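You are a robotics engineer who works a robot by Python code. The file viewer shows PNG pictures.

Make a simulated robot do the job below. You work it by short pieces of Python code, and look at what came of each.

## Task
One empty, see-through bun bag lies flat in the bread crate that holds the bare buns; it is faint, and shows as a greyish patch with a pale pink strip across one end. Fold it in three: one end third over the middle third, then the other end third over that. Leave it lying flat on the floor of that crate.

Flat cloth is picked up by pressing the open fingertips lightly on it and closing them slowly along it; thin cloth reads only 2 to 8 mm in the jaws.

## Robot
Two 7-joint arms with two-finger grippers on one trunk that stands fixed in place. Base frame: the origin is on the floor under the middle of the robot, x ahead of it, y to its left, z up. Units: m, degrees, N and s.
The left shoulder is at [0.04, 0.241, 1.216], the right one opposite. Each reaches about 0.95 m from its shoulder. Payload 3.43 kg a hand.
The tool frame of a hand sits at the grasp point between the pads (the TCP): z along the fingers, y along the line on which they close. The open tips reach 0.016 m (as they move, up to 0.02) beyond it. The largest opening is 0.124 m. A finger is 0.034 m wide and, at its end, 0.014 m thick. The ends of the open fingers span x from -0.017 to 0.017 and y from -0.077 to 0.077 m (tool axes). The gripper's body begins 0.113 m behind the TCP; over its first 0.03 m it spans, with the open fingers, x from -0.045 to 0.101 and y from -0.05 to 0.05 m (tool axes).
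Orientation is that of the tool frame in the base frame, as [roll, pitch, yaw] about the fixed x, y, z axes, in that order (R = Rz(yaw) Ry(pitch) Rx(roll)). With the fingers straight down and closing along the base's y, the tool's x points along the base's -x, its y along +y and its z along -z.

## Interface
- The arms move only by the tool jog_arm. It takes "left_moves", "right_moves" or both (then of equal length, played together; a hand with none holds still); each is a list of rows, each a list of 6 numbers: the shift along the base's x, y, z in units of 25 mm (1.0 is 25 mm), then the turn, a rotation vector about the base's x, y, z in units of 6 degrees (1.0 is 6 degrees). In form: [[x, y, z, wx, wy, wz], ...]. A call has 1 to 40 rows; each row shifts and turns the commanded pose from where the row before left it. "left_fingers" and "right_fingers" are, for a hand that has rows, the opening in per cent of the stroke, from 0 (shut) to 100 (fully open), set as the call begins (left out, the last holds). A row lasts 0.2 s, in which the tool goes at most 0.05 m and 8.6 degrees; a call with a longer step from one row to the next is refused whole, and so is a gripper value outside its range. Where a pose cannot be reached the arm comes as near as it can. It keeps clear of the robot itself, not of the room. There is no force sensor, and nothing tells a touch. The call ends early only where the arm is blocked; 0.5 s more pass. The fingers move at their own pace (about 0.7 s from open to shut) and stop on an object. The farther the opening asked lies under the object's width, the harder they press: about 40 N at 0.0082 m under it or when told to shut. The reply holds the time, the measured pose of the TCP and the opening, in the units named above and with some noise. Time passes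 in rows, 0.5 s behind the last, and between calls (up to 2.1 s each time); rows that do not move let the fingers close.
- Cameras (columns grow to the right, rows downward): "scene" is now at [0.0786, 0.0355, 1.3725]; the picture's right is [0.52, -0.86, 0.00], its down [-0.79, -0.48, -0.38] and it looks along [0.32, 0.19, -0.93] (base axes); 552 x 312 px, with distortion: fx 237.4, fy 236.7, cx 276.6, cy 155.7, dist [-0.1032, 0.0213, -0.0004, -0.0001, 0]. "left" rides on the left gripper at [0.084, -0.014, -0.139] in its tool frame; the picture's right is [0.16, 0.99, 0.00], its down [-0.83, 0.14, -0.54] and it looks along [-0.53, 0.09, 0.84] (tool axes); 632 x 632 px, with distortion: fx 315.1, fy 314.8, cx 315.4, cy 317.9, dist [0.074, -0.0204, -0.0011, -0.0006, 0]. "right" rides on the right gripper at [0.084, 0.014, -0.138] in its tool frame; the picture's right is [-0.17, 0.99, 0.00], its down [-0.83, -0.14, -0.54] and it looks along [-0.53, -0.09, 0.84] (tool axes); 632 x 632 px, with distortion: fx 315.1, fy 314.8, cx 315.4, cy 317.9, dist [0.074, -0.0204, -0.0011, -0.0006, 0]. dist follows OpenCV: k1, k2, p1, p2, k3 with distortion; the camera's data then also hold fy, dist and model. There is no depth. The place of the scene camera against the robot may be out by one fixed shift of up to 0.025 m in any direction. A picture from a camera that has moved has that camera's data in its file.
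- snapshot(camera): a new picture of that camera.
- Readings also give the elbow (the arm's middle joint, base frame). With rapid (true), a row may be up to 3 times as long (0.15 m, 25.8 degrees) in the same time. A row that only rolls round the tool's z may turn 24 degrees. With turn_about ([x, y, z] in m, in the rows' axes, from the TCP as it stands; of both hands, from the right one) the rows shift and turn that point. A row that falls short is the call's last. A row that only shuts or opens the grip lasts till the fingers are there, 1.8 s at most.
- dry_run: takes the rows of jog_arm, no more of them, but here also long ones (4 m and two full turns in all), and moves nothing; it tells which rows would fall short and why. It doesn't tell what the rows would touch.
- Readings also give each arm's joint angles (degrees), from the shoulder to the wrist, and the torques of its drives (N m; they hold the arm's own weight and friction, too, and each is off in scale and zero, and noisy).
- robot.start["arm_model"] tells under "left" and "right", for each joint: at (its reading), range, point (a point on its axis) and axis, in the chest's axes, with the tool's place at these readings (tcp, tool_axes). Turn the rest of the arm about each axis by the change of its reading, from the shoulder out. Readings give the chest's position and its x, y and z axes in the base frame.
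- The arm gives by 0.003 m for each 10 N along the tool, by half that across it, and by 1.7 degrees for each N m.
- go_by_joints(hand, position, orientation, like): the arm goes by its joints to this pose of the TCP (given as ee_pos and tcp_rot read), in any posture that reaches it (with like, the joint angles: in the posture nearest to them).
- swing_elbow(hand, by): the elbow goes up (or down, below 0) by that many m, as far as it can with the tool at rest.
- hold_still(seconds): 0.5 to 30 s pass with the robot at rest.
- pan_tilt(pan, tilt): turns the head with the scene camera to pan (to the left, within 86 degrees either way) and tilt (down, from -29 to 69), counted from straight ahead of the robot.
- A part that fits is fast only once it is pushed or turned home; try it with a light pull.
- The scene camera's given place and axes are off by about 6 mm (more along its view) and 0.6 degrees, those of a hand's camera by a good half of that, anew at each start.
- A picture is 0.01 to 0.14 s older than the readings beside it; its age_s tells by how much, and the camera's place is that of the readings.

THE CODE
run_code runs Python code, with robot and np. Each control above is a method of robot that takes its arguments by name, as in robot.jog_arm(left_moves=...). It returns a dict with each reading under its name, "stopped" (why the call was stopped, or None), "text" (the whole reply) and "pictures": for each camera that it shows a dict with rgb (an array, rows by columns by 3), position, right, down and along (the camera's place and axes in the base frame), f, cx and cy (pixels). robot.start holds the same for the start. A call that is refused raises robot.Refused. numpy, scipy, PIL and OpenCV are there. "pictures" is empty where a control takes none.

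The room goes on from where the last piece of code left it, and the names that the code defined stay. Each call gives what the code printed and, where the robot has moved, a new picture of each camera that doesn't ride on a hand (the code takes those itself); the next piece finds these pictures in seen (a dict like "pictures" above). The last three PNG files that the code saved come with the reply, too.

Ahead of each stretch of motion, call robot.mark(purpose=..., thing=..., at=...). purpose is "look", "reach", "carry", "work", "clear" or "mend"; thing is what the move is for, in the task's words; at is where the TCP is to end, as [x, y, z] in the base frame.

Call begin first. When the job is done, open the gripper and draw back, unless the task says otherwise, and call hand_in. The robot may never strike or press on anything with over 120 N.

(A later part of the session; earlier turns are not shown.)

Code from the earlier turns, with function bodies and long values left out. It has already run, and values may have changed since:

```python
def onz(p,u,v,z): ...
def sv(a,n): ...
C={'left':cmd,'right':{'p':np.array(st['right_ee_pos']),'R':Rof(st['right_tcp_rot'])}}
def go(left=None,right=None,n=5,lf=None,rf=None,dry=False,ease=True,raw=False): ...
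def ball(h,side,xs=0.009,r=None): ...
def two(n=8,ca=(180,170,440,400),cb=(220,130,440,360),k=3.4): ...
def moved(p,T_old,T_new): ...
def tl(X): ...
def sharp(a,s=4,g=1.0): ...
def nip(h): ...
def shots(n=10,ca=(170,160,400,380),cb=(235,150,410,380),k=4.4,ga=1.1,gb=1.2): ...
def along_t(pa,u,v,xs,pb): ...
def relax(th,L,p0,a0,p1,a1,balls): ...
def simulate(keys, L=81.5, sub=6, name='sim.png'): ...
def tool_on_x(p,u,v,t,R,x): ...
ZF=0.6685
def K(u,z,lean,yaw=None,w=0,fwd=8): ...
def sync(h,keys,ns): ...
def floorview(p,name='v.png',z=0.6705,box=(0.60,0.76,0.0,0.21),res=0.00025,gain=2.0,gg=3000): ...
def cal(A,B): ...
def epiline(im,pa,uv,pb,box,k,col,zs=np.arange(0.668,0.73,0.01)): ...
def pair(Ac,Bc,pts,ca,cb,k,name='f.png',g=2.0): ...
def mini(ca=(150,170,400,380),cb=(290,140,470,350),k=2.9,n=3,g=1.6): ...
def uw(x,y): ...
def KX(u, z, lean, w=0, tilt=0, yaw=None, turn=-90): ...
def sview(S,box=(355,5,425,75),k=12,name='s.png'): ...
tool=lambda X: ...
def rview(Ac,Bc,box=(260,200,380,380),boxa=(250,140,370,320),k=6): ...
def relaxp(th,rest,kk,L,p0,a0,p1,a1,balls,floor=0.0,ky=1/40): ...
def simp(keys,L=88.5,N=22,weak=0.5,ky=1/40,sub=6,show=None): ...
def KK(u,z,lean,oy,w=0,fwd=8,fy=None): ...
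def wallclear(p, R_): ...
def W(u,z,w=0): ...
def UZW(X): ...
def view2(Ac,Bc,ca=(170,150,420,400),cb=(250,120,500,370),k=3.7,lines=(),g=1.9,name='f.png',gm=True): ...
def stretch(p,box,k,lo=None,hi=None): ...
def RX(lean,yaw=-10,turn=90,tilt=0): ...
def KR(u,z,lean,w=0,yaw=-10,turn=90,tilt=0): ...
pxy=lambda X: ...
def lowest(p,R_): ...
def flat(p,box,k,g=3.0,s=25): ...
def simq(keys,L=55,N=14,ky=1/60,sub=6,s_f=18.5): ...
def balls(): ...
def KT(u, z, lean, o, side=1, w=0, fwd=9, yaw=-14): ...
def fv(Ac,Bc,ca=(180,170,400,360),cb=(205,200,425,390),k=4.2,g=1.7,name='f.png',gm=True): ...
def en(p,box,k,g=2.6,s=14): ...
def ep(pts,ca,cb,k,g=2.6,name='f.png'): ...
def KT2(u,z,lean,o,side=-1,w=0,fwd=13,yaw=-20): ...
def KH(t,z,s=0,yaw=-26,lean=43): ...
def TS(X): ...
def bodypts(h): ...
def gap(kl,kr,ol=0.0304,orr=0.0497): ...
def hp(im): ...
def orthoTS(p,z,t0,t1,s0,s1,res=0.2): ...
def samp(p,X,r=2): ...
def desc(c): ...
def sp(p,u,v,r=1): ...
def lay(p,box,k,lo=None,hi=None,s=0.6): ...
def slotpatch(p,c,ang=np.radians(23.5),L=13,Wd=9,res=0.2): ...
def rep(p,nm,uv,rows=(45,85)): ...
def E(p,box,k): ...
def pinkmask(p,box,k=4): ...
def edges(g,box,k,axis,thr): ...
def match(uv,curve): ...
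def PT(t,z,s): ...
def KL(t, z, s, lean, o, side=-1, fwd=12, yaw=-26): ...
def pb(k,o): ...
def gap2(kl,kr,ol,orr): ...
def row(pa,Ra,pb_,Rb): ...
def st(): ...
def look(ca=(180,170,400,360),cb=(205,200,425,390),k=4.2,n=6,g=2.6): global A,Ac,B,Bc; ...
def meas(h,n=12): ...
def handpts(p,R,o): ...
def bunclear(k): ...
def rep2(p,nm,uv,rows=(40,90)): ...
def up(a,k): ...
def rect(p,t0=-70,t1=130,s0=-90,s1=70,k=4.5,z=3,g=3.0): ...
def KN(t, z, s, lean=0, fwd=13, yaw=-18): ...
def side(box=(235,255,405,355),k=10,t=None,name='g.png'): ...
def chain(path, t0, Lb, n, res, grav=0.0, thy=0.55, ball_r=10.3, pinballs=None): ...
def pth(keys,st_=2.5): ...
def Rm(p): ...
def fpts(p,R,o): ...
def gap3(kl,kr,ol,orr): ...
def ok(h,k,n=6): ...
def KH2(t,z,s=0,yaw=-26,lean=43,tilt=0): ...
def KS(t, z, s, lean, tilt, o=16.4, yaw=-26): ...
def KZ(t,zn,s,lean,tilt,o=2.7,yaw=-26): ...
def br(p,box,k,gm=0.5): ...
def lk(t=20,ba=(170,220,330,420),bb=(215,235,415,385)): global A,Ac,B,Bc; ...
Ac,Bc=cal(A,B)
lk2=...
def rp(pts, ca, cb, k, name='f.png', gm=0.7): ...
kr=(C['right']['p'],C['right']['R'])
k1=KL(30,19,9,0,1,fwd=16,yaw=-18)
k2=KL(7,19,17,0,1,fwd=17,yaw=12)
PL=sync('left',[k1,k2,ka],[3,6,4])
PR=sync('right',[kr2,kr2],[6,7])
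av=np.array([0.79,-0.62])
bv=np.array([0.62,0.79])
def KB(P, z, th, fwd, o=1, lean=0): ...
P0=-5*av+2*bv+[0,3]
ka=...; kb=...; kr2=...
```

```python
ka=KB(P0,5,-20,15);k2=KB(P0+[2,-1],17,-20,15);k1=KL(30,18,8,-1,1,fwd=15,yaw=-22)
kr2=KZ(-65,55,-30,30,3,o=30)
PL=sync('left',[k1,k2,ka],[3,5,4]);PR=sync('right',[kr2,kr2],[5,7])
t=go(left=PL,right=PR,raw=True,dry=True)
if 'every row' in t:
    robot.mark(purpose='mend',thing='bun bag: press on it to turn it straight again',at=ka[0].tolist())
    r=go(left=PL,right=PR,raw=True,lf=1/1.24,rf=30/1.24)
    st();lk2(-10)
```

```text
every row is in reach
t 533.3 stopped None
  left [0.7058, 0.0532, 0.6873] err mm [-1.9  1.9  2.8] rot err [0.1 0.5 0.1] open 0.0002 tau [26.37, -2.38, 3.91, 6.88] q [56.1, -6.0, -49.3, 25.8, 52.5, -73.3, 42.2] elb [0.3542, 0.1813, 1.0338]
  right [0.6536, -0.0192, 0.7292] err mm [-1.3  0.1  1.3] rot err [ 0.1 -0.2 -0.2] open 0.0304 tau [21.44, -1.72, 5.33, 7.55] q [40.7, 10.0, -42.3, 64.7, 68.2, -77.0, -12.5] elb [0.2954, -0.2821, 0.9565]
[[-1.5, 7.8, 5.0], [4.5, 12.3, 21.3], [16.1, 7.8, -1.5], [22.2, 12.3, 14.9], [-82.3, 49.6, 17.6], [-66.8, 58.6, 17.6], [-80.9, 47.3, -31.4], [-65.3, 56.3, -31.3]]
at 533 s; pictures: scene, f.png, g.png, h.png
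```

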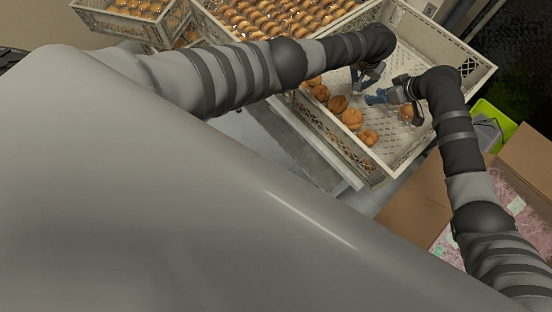

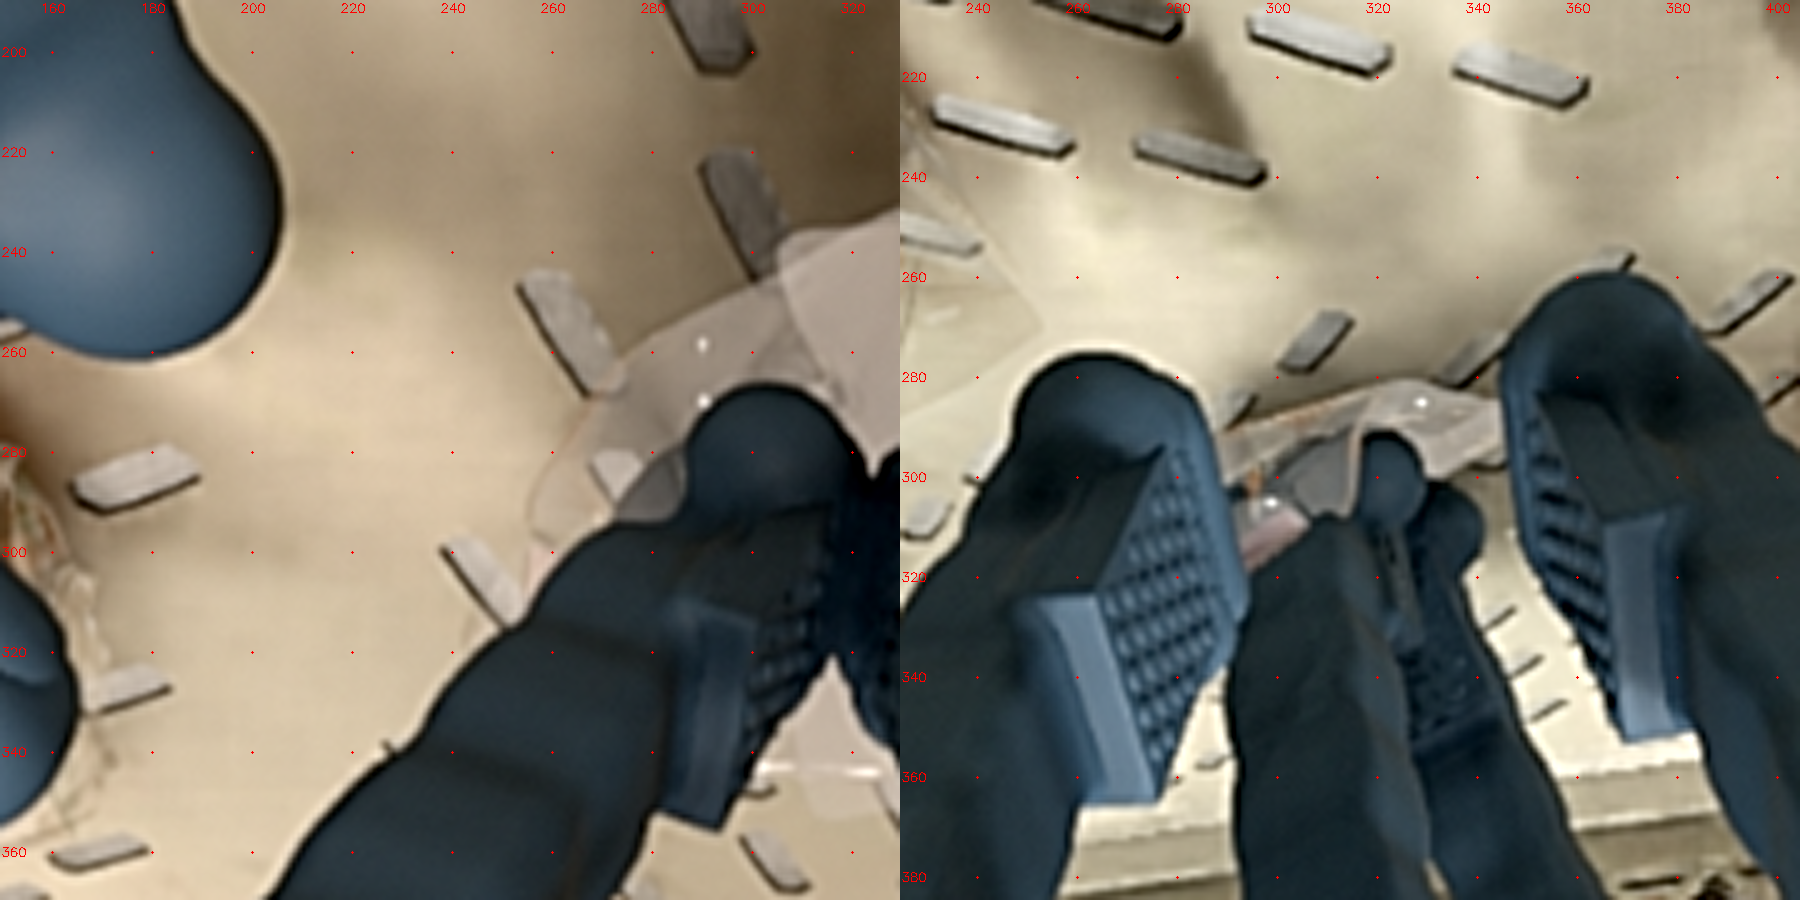

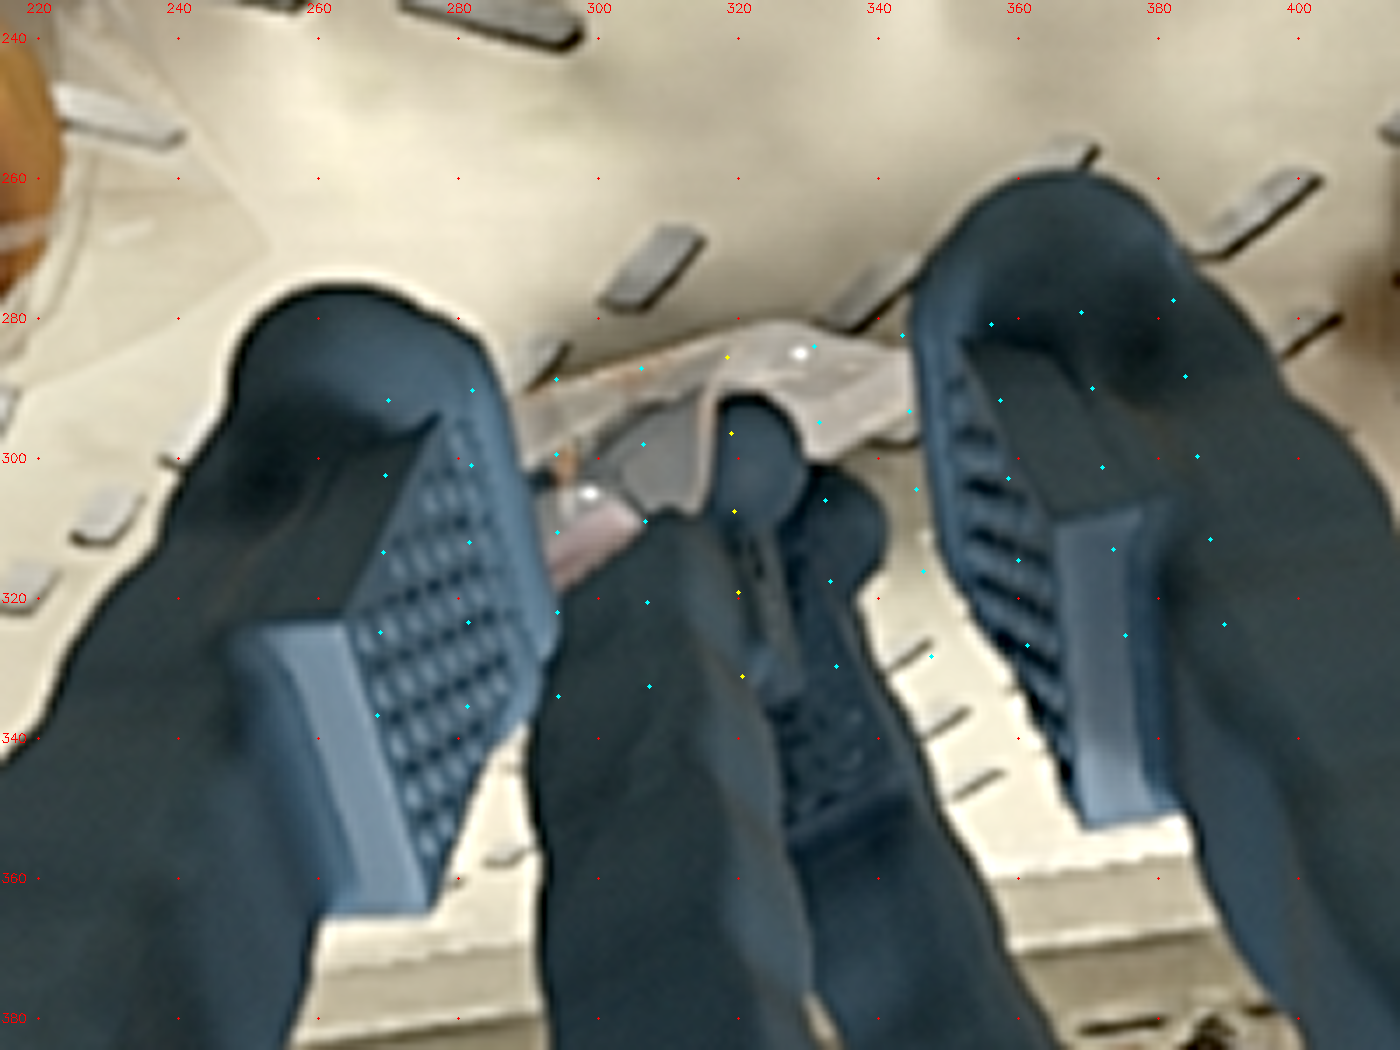

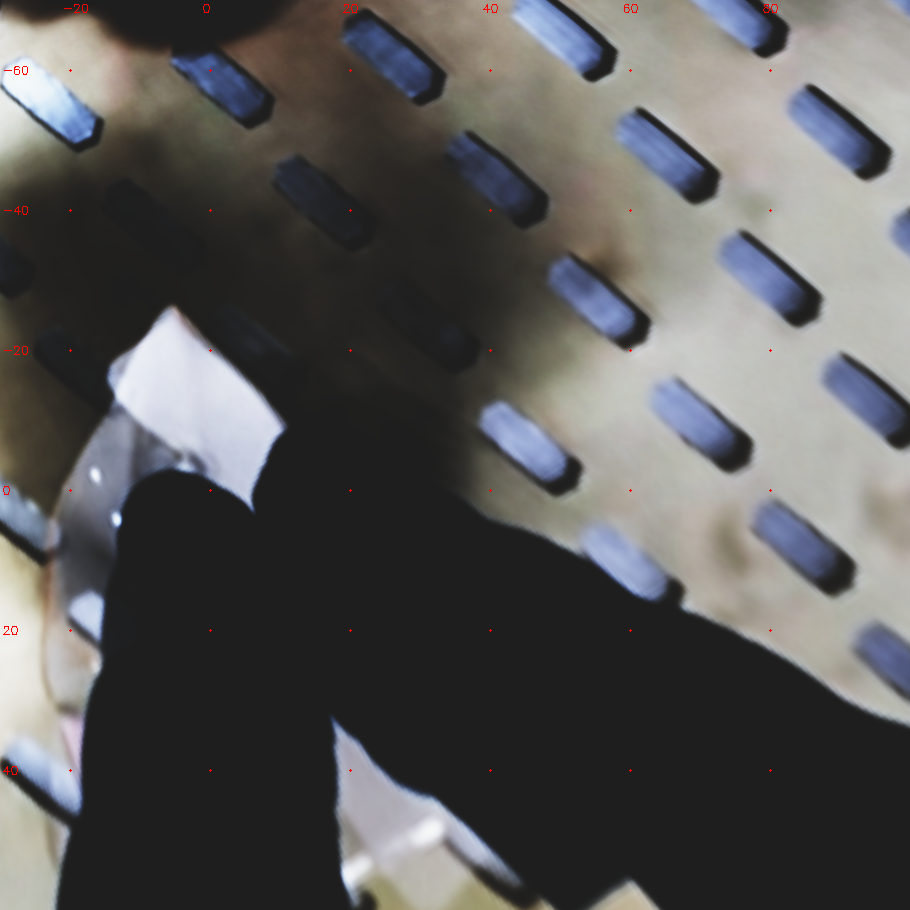

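```python
ka=KB(P0,2.5,-20,15);km=KB((-1,-6),2.5,0,15);kb=KB((1,-21),2.5,20,15)
PL=sync('left',[ka,km,kb],[2,6,6])
t=go(left=PL,raw=True,dry=True)
if 'every row' in t:
    robot.mark(purpose='mend',thing='bun bag: turn it straight on the crate floor',at=kb[0].tolist())
    r=go(left=PL,raw=True)
    st();lk2(-10);sv(rect(Ac,-60,80,-70,70,7,3,g=4),'h.png')
```

```text
every row is in reach
t 536.7 stopped None
  left [0.6857, 0.0622, 0.6879] err mm [-1.9  1.9  5.9] rot err [0.2 0.2 0.7] open 0.0002 tau [21.84, 0.18, 4.46, 5.72] q [52.1, 1.2, -46.9, 36.8, 64.1, -78.2, 0.4] elb [0.3381, 0.2275, 1.0078]
[[2.1, 8.4, -23.3], [-3.6, 13.0, -7.0], [19.9, 8.4, -17.2], [14.1, 13.0, -0.7], [-82.3, 49.6, 17.5], [-66.8, 58.6, 17.5], [-81.0, 47.3, -31.4], [-65.4, 56.3, -31.4]]
at 537 s; pictures: scene, f.png, g.png, h.png
```

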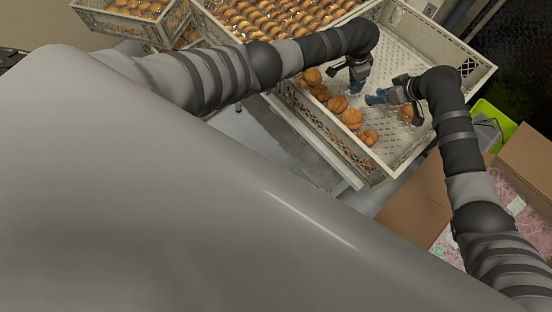

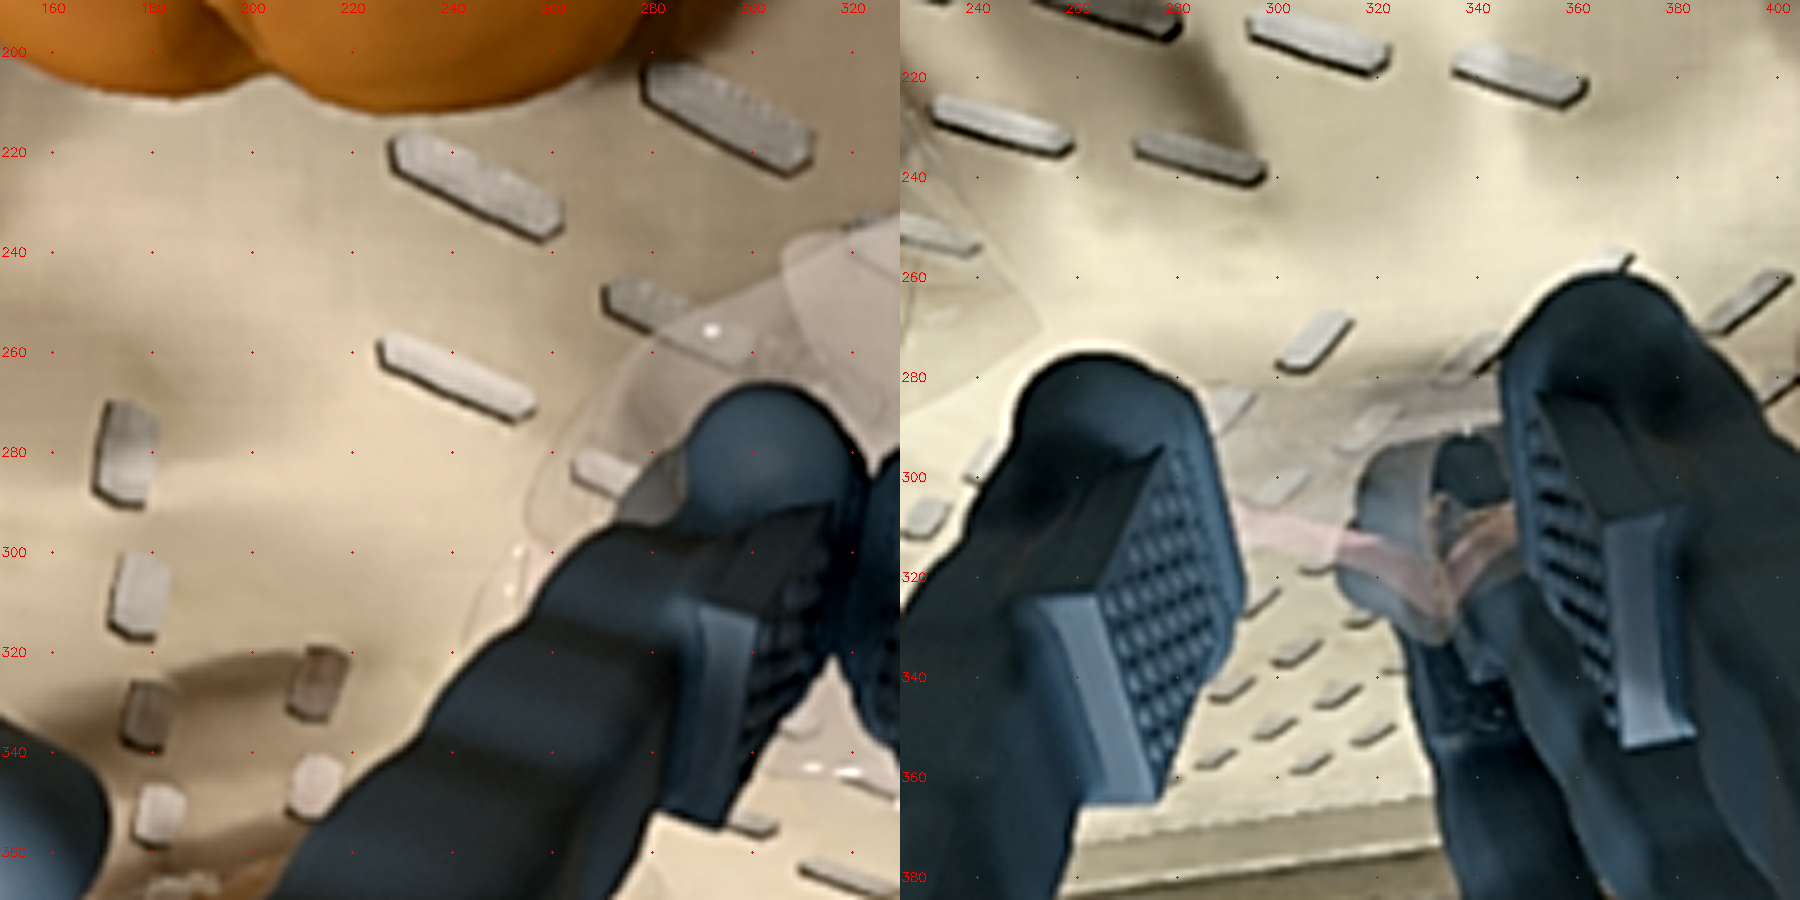

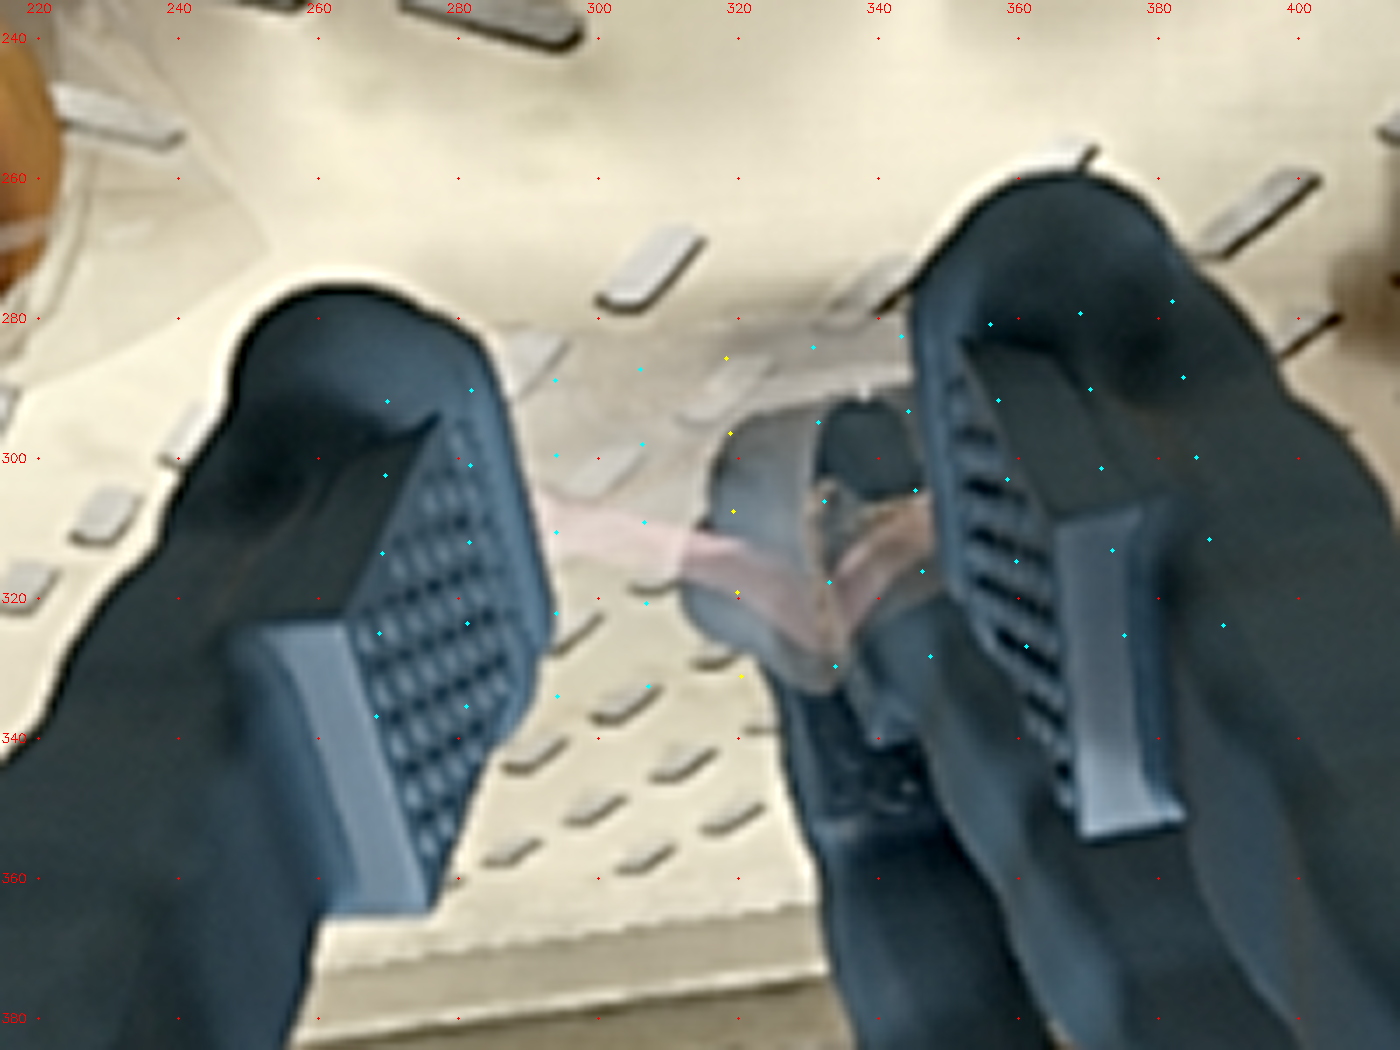

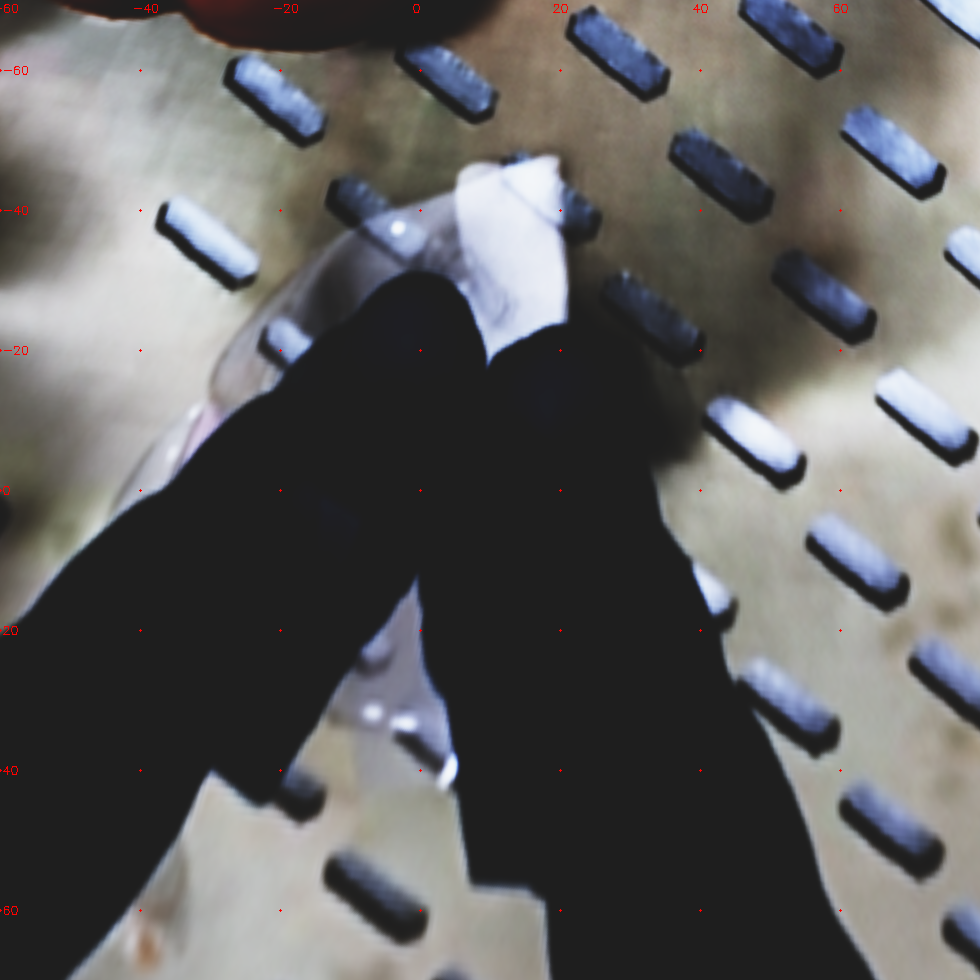

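```python
k1=KB((2,-21),14,20,15);k2=KB((17,-10),15,2,14);kb=KB((18,-8),4,0,14)
PL=sync('left',[k1,k2,kb],[2,4,3])
kr2=KZ(-45,60,-30,26,3,o=30)
PR=sync('right',[(C['right']['p'],C['right']['R']),kr2],[3,6])
t=go(left=PL,right=PR,raw=True,dry=True);print([gap3(a,b,1,30) for a,b in zip(PL,PR)][::2])
if 'every row' in t:
    robot.mark(purpose='work',thing='bun bag: pin its folded edge for the second fold',at=kb[0].tolist())
    r=go(left=PL,right=PR,raw=True)
    st();lk2(-10);sv(rect(Ac,-60,80,-70,70,7,3,g=4),'h.png')
```

```text
every row is in reach
[(46.1, 47.0), (50.4, 49.8), (58.9, 55.5), (53.8, 50.7), (43.6, 36.8)]
t 539.0 stopped None
  left [0.7037, 0.0764, 0.6866] err mm [-1.8  2.8  3.2] rot err [0.2 0.5 0.4] open 0.0002 tau [25.6, -1.17, 4.13, 6.92] q [54.8, -1.8, -46.3, 29.4, 58.1, -75.3, 18.4] elb [0.3519, 0.2056, 1.0239]
  right [0.6631, 0.0002, 0.7357] err mm [-0.7  1.2  1.9] rot err [ 0.1 -0.2 -0.1] open 0.0304 tau [22.65, -2.88, 4.39, 7.34] q [44.9, 5.8, -44.0, 58.9, 66.9, -80.0, -9.9] elb [0.3152, -0.256, 0.9711]
[[20.1, 7.2, -10.8], [20.2, 11.4, 6.6], [38.9, 7.2, -11.0], [39.0, 11.4, 6.5], [-61.5, 56.4, 17.7], [-45.3, 64.3, 17.6], [-60.3, 53.9, -31.3], [-44.2, 61.9, -31.3]]
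at 539 s; pictures: scene, f.png, g.png, h.png
```

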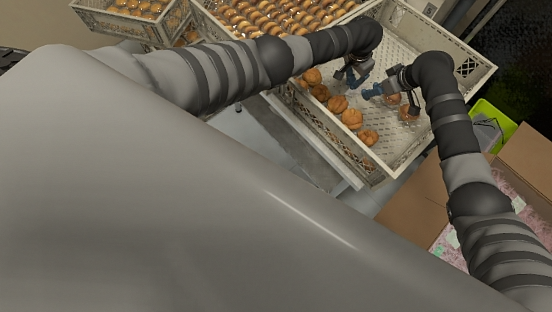

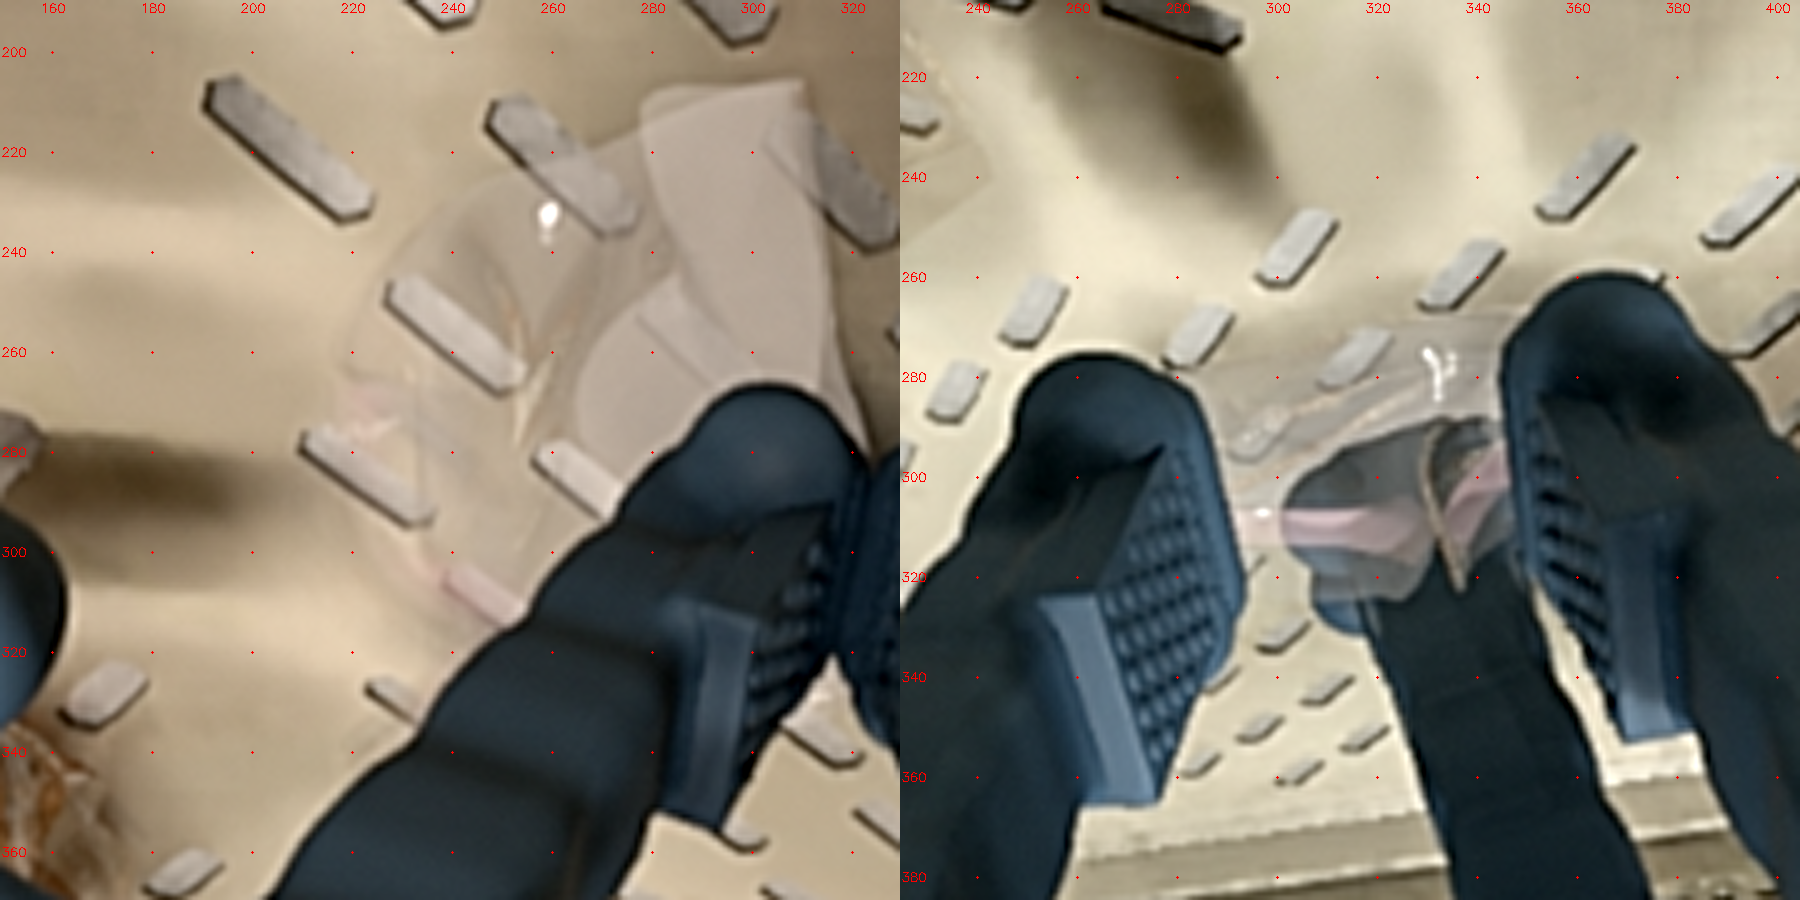

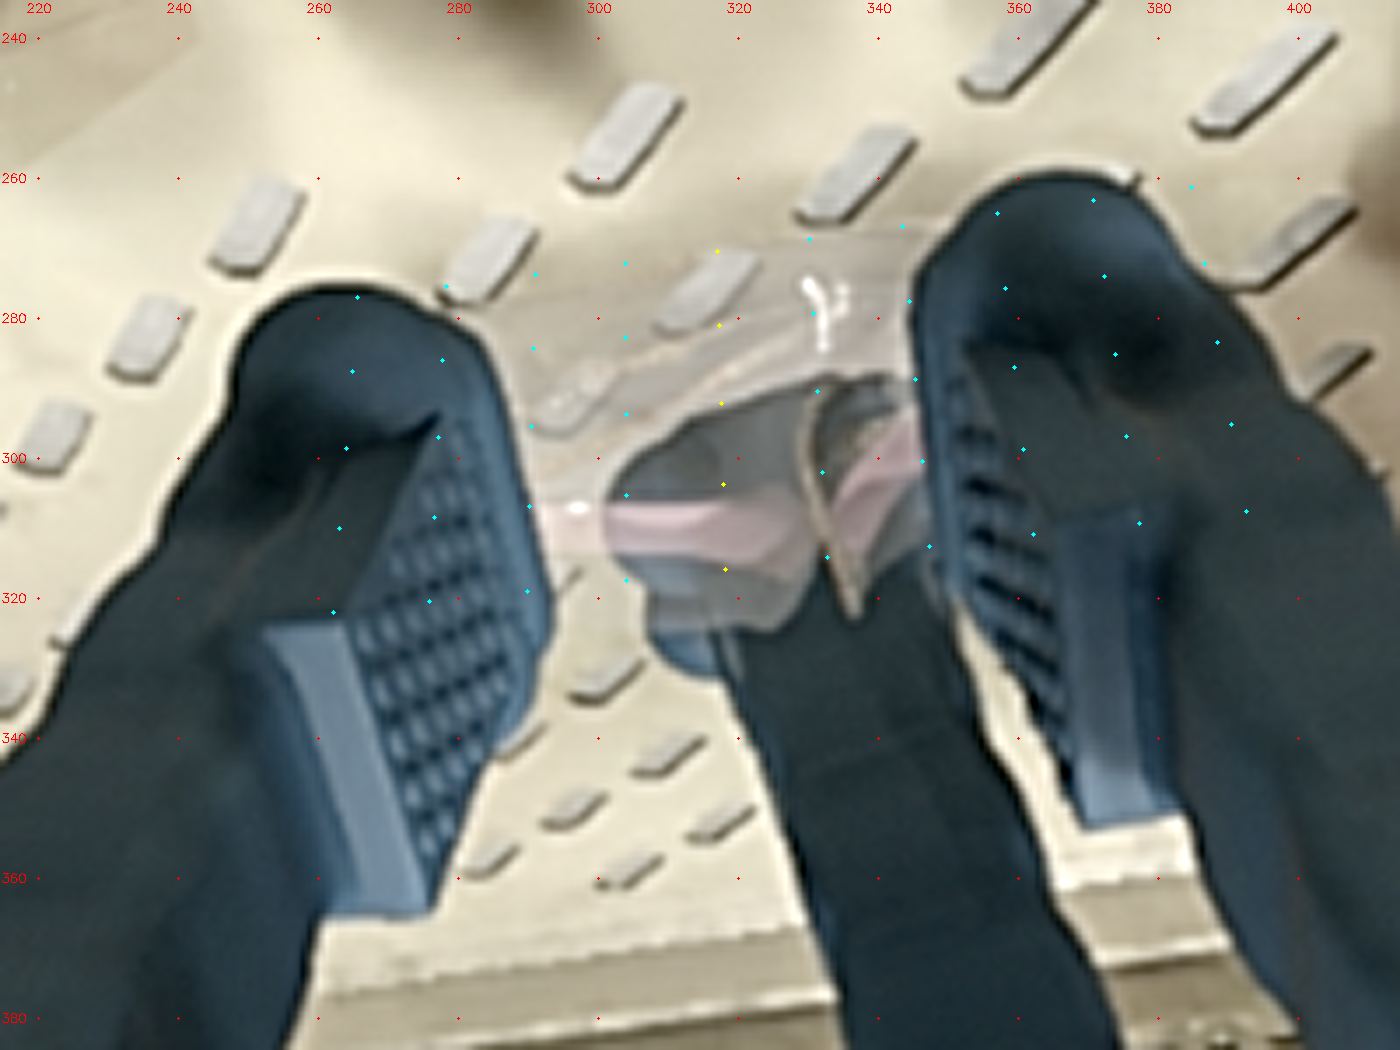

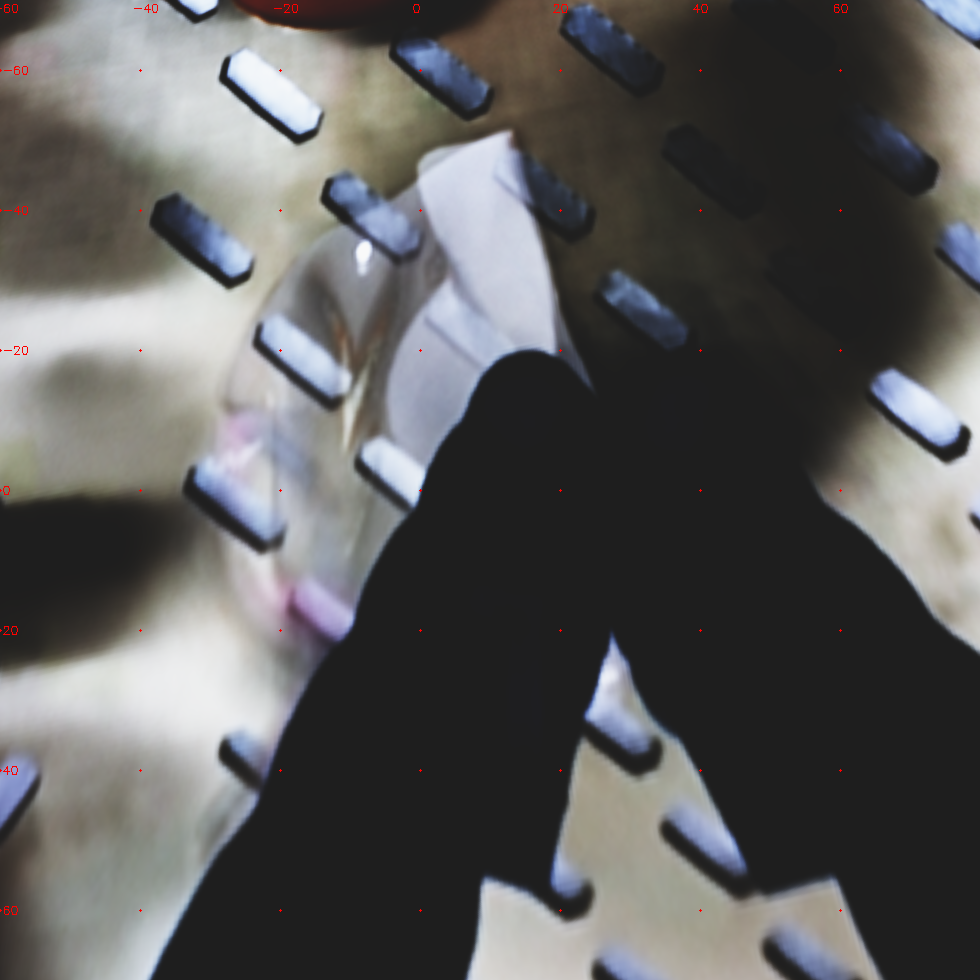

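```python
k1=KB((20,-8),11,0,14);k2=KB((31,-10),10,0,14);kb=KB((32,-10),4.5,0,14)
PL=sync('left',[k1,k2,kb],[2,2,2])
t=go(left=PL,raw=True,dry=True)
if 'every row' in t:
    robot.mark(purpose='work',thing='bun bag: stop behind its folded edge',at=kb[0].tolist())
    r=go(left=PL,raw=True)
    st();lk2(-10,ba=(170,190,350,370));sv(rect(Ac,-60,80,-70,70,7,3,g=4),'h.png')
```

```text
every row is in reach
t 541.0 stopped None
  left [0.7087, 0.0881, 0.6863] err mm [-1.1  1.   2.4] rot err [0.3 0.4 0.5] open 0.0002 tau [26.67, -1.45, 4.05, 7.3] q [55.4, -1.3, -45.6, 27.6, 58.4, -74.4, 16.0] elb [0.3541, 0.2087, 1.0239]
[[32.7, 6.9, -11.5], [33.0, 11.1, 6.1], [51.6, 7.0, -11.7], [51.7, 11.2, 5.9], [-61.5, 56.2, 17.6], [-45.3, 64.1, 17.5], [-60.4, 53.7, -31.4], [-44.2, 61.7, -31.4]]
at 541 s; pictures: scene, f.png, g.png, h.png
```

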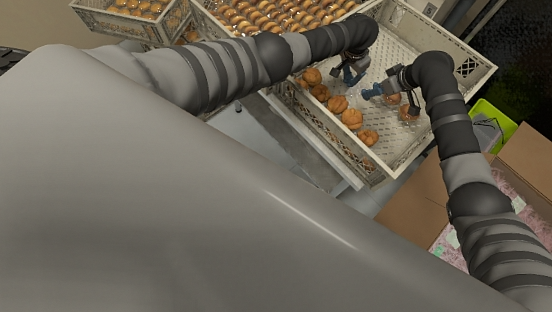

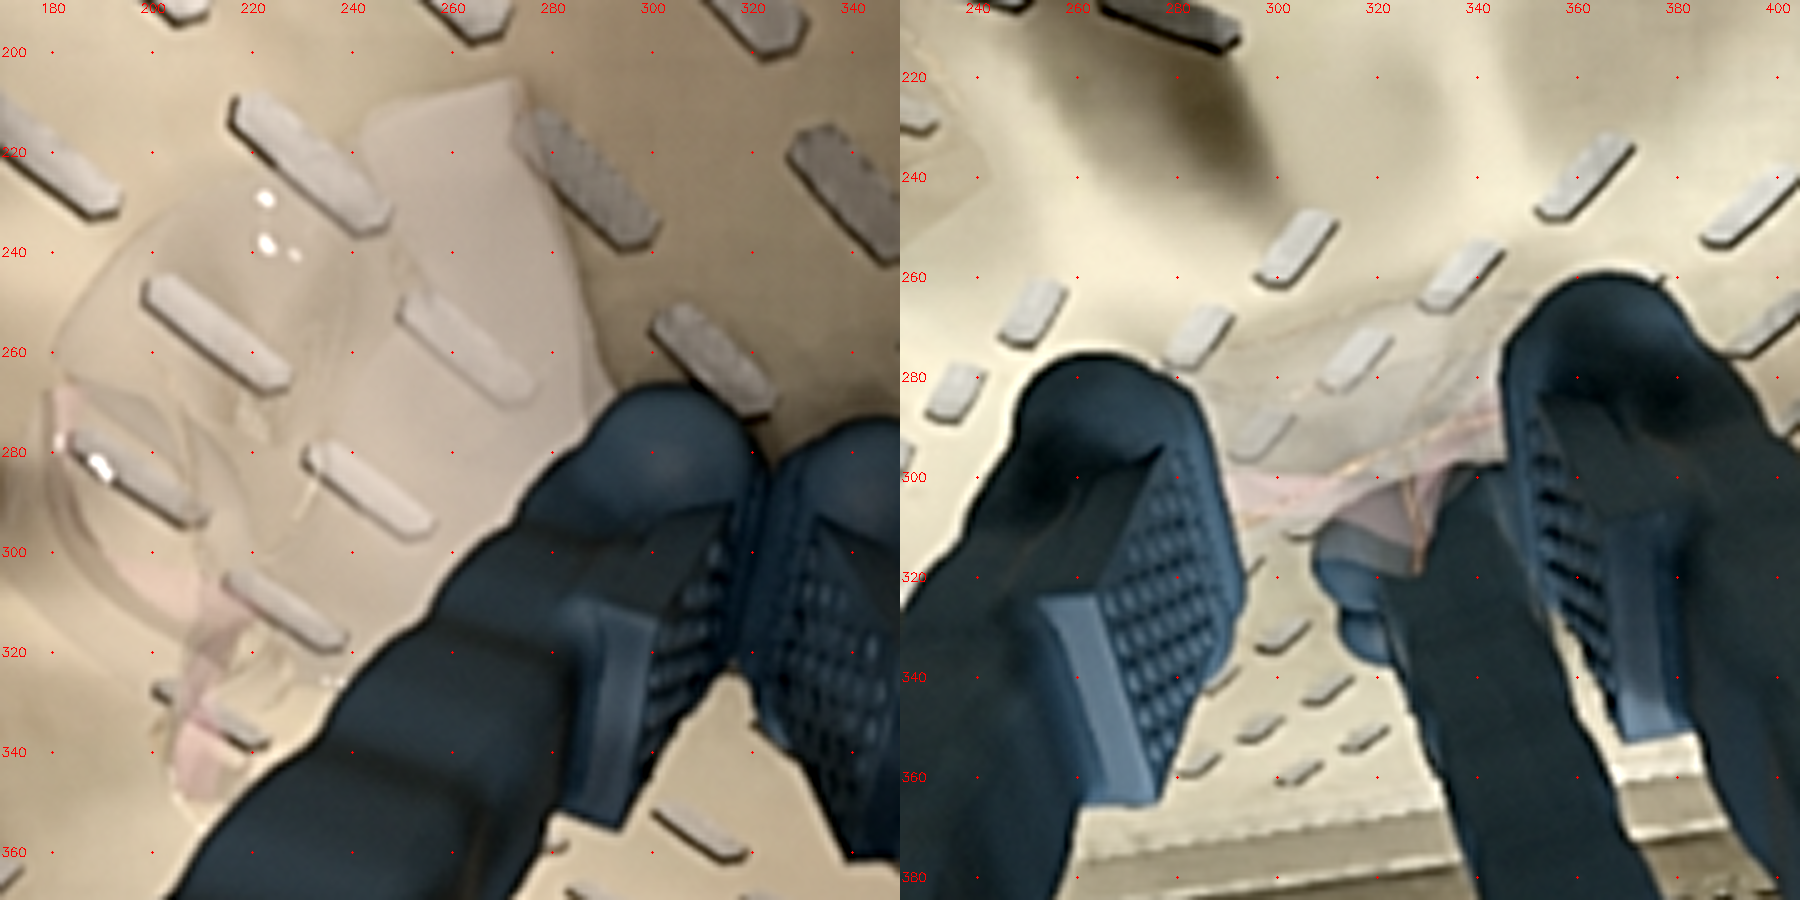

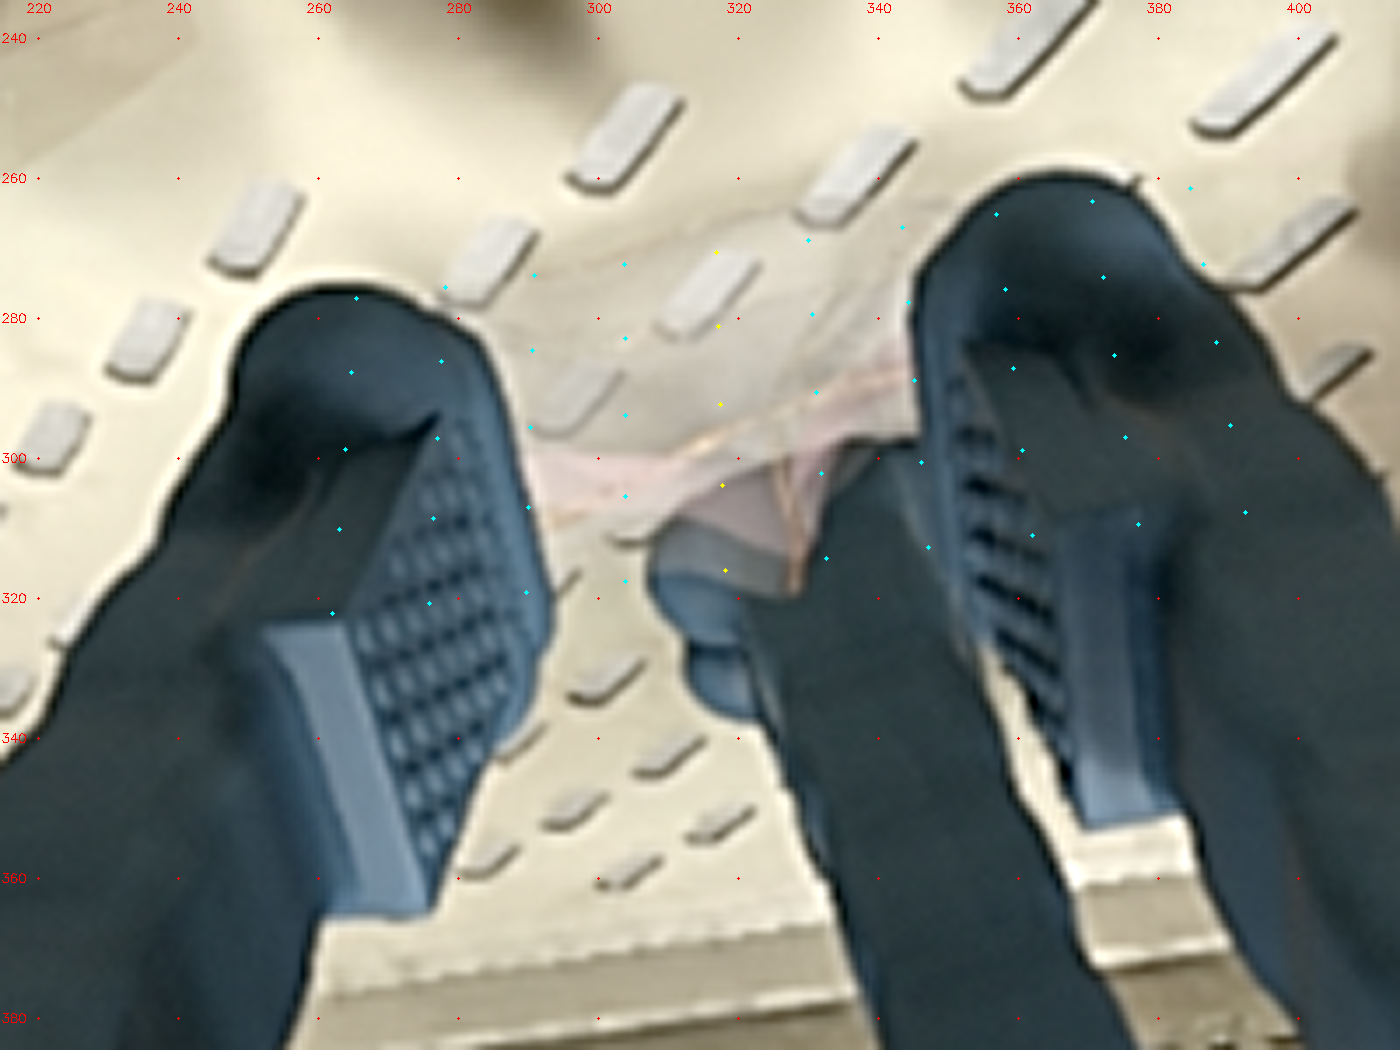

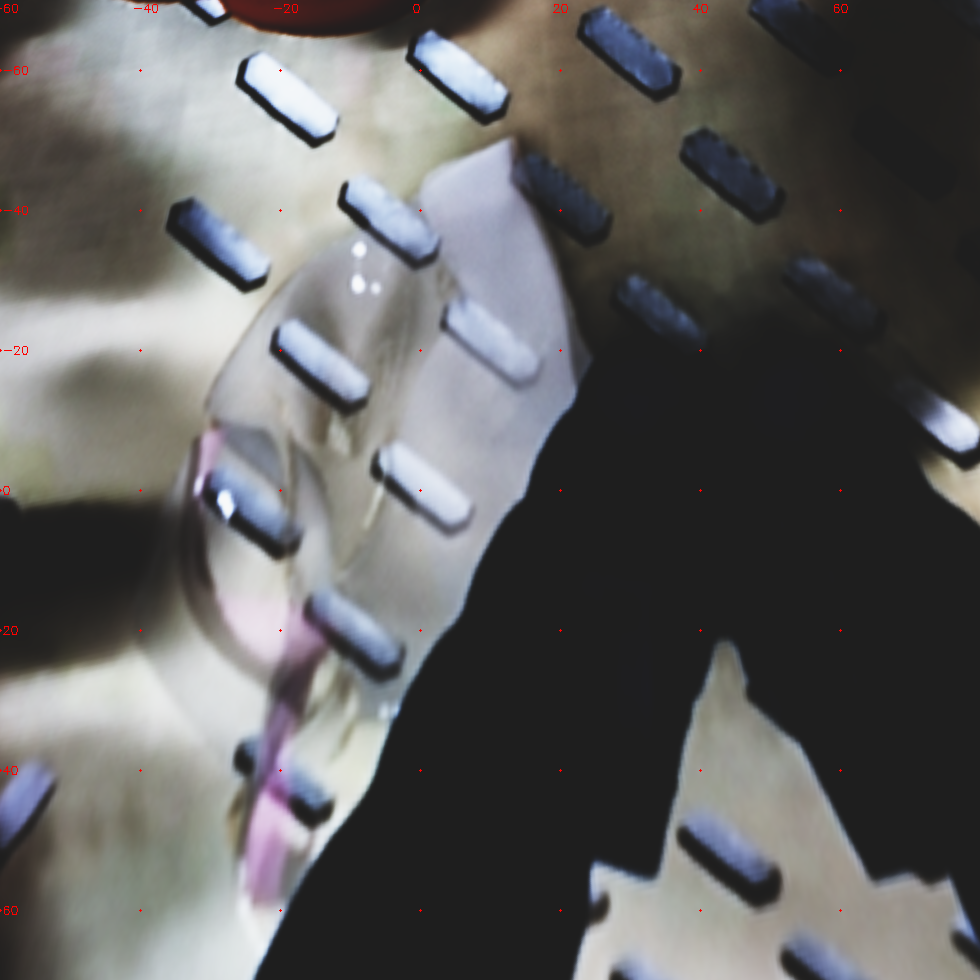

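```python
rp([(328,320),(327,310),(326,299),(320,268),(300,304),(345,288)],(160,225,270,365),(275,255,375,355),8)
for uv in [(328,320),(327,310)]:
    print([TS(onz(Bc,*uv,ZF+z/1000)).tolist() for z in (35,40,45,50)])
```

```text
[[5.2, 35.0, -4.9], [-3.2, 40.0, -5.9], [-11.6, 45.0, -6.9], [-19.9, 50.0, -7.9]]
[[-8.5, 35.0, -6.2], [-16.2, 40.0, -7.2], [-24.0, 45.0, -8.1], [-31.9, 50.0, -9.1]]
at 541 s; pictures: f.png
```

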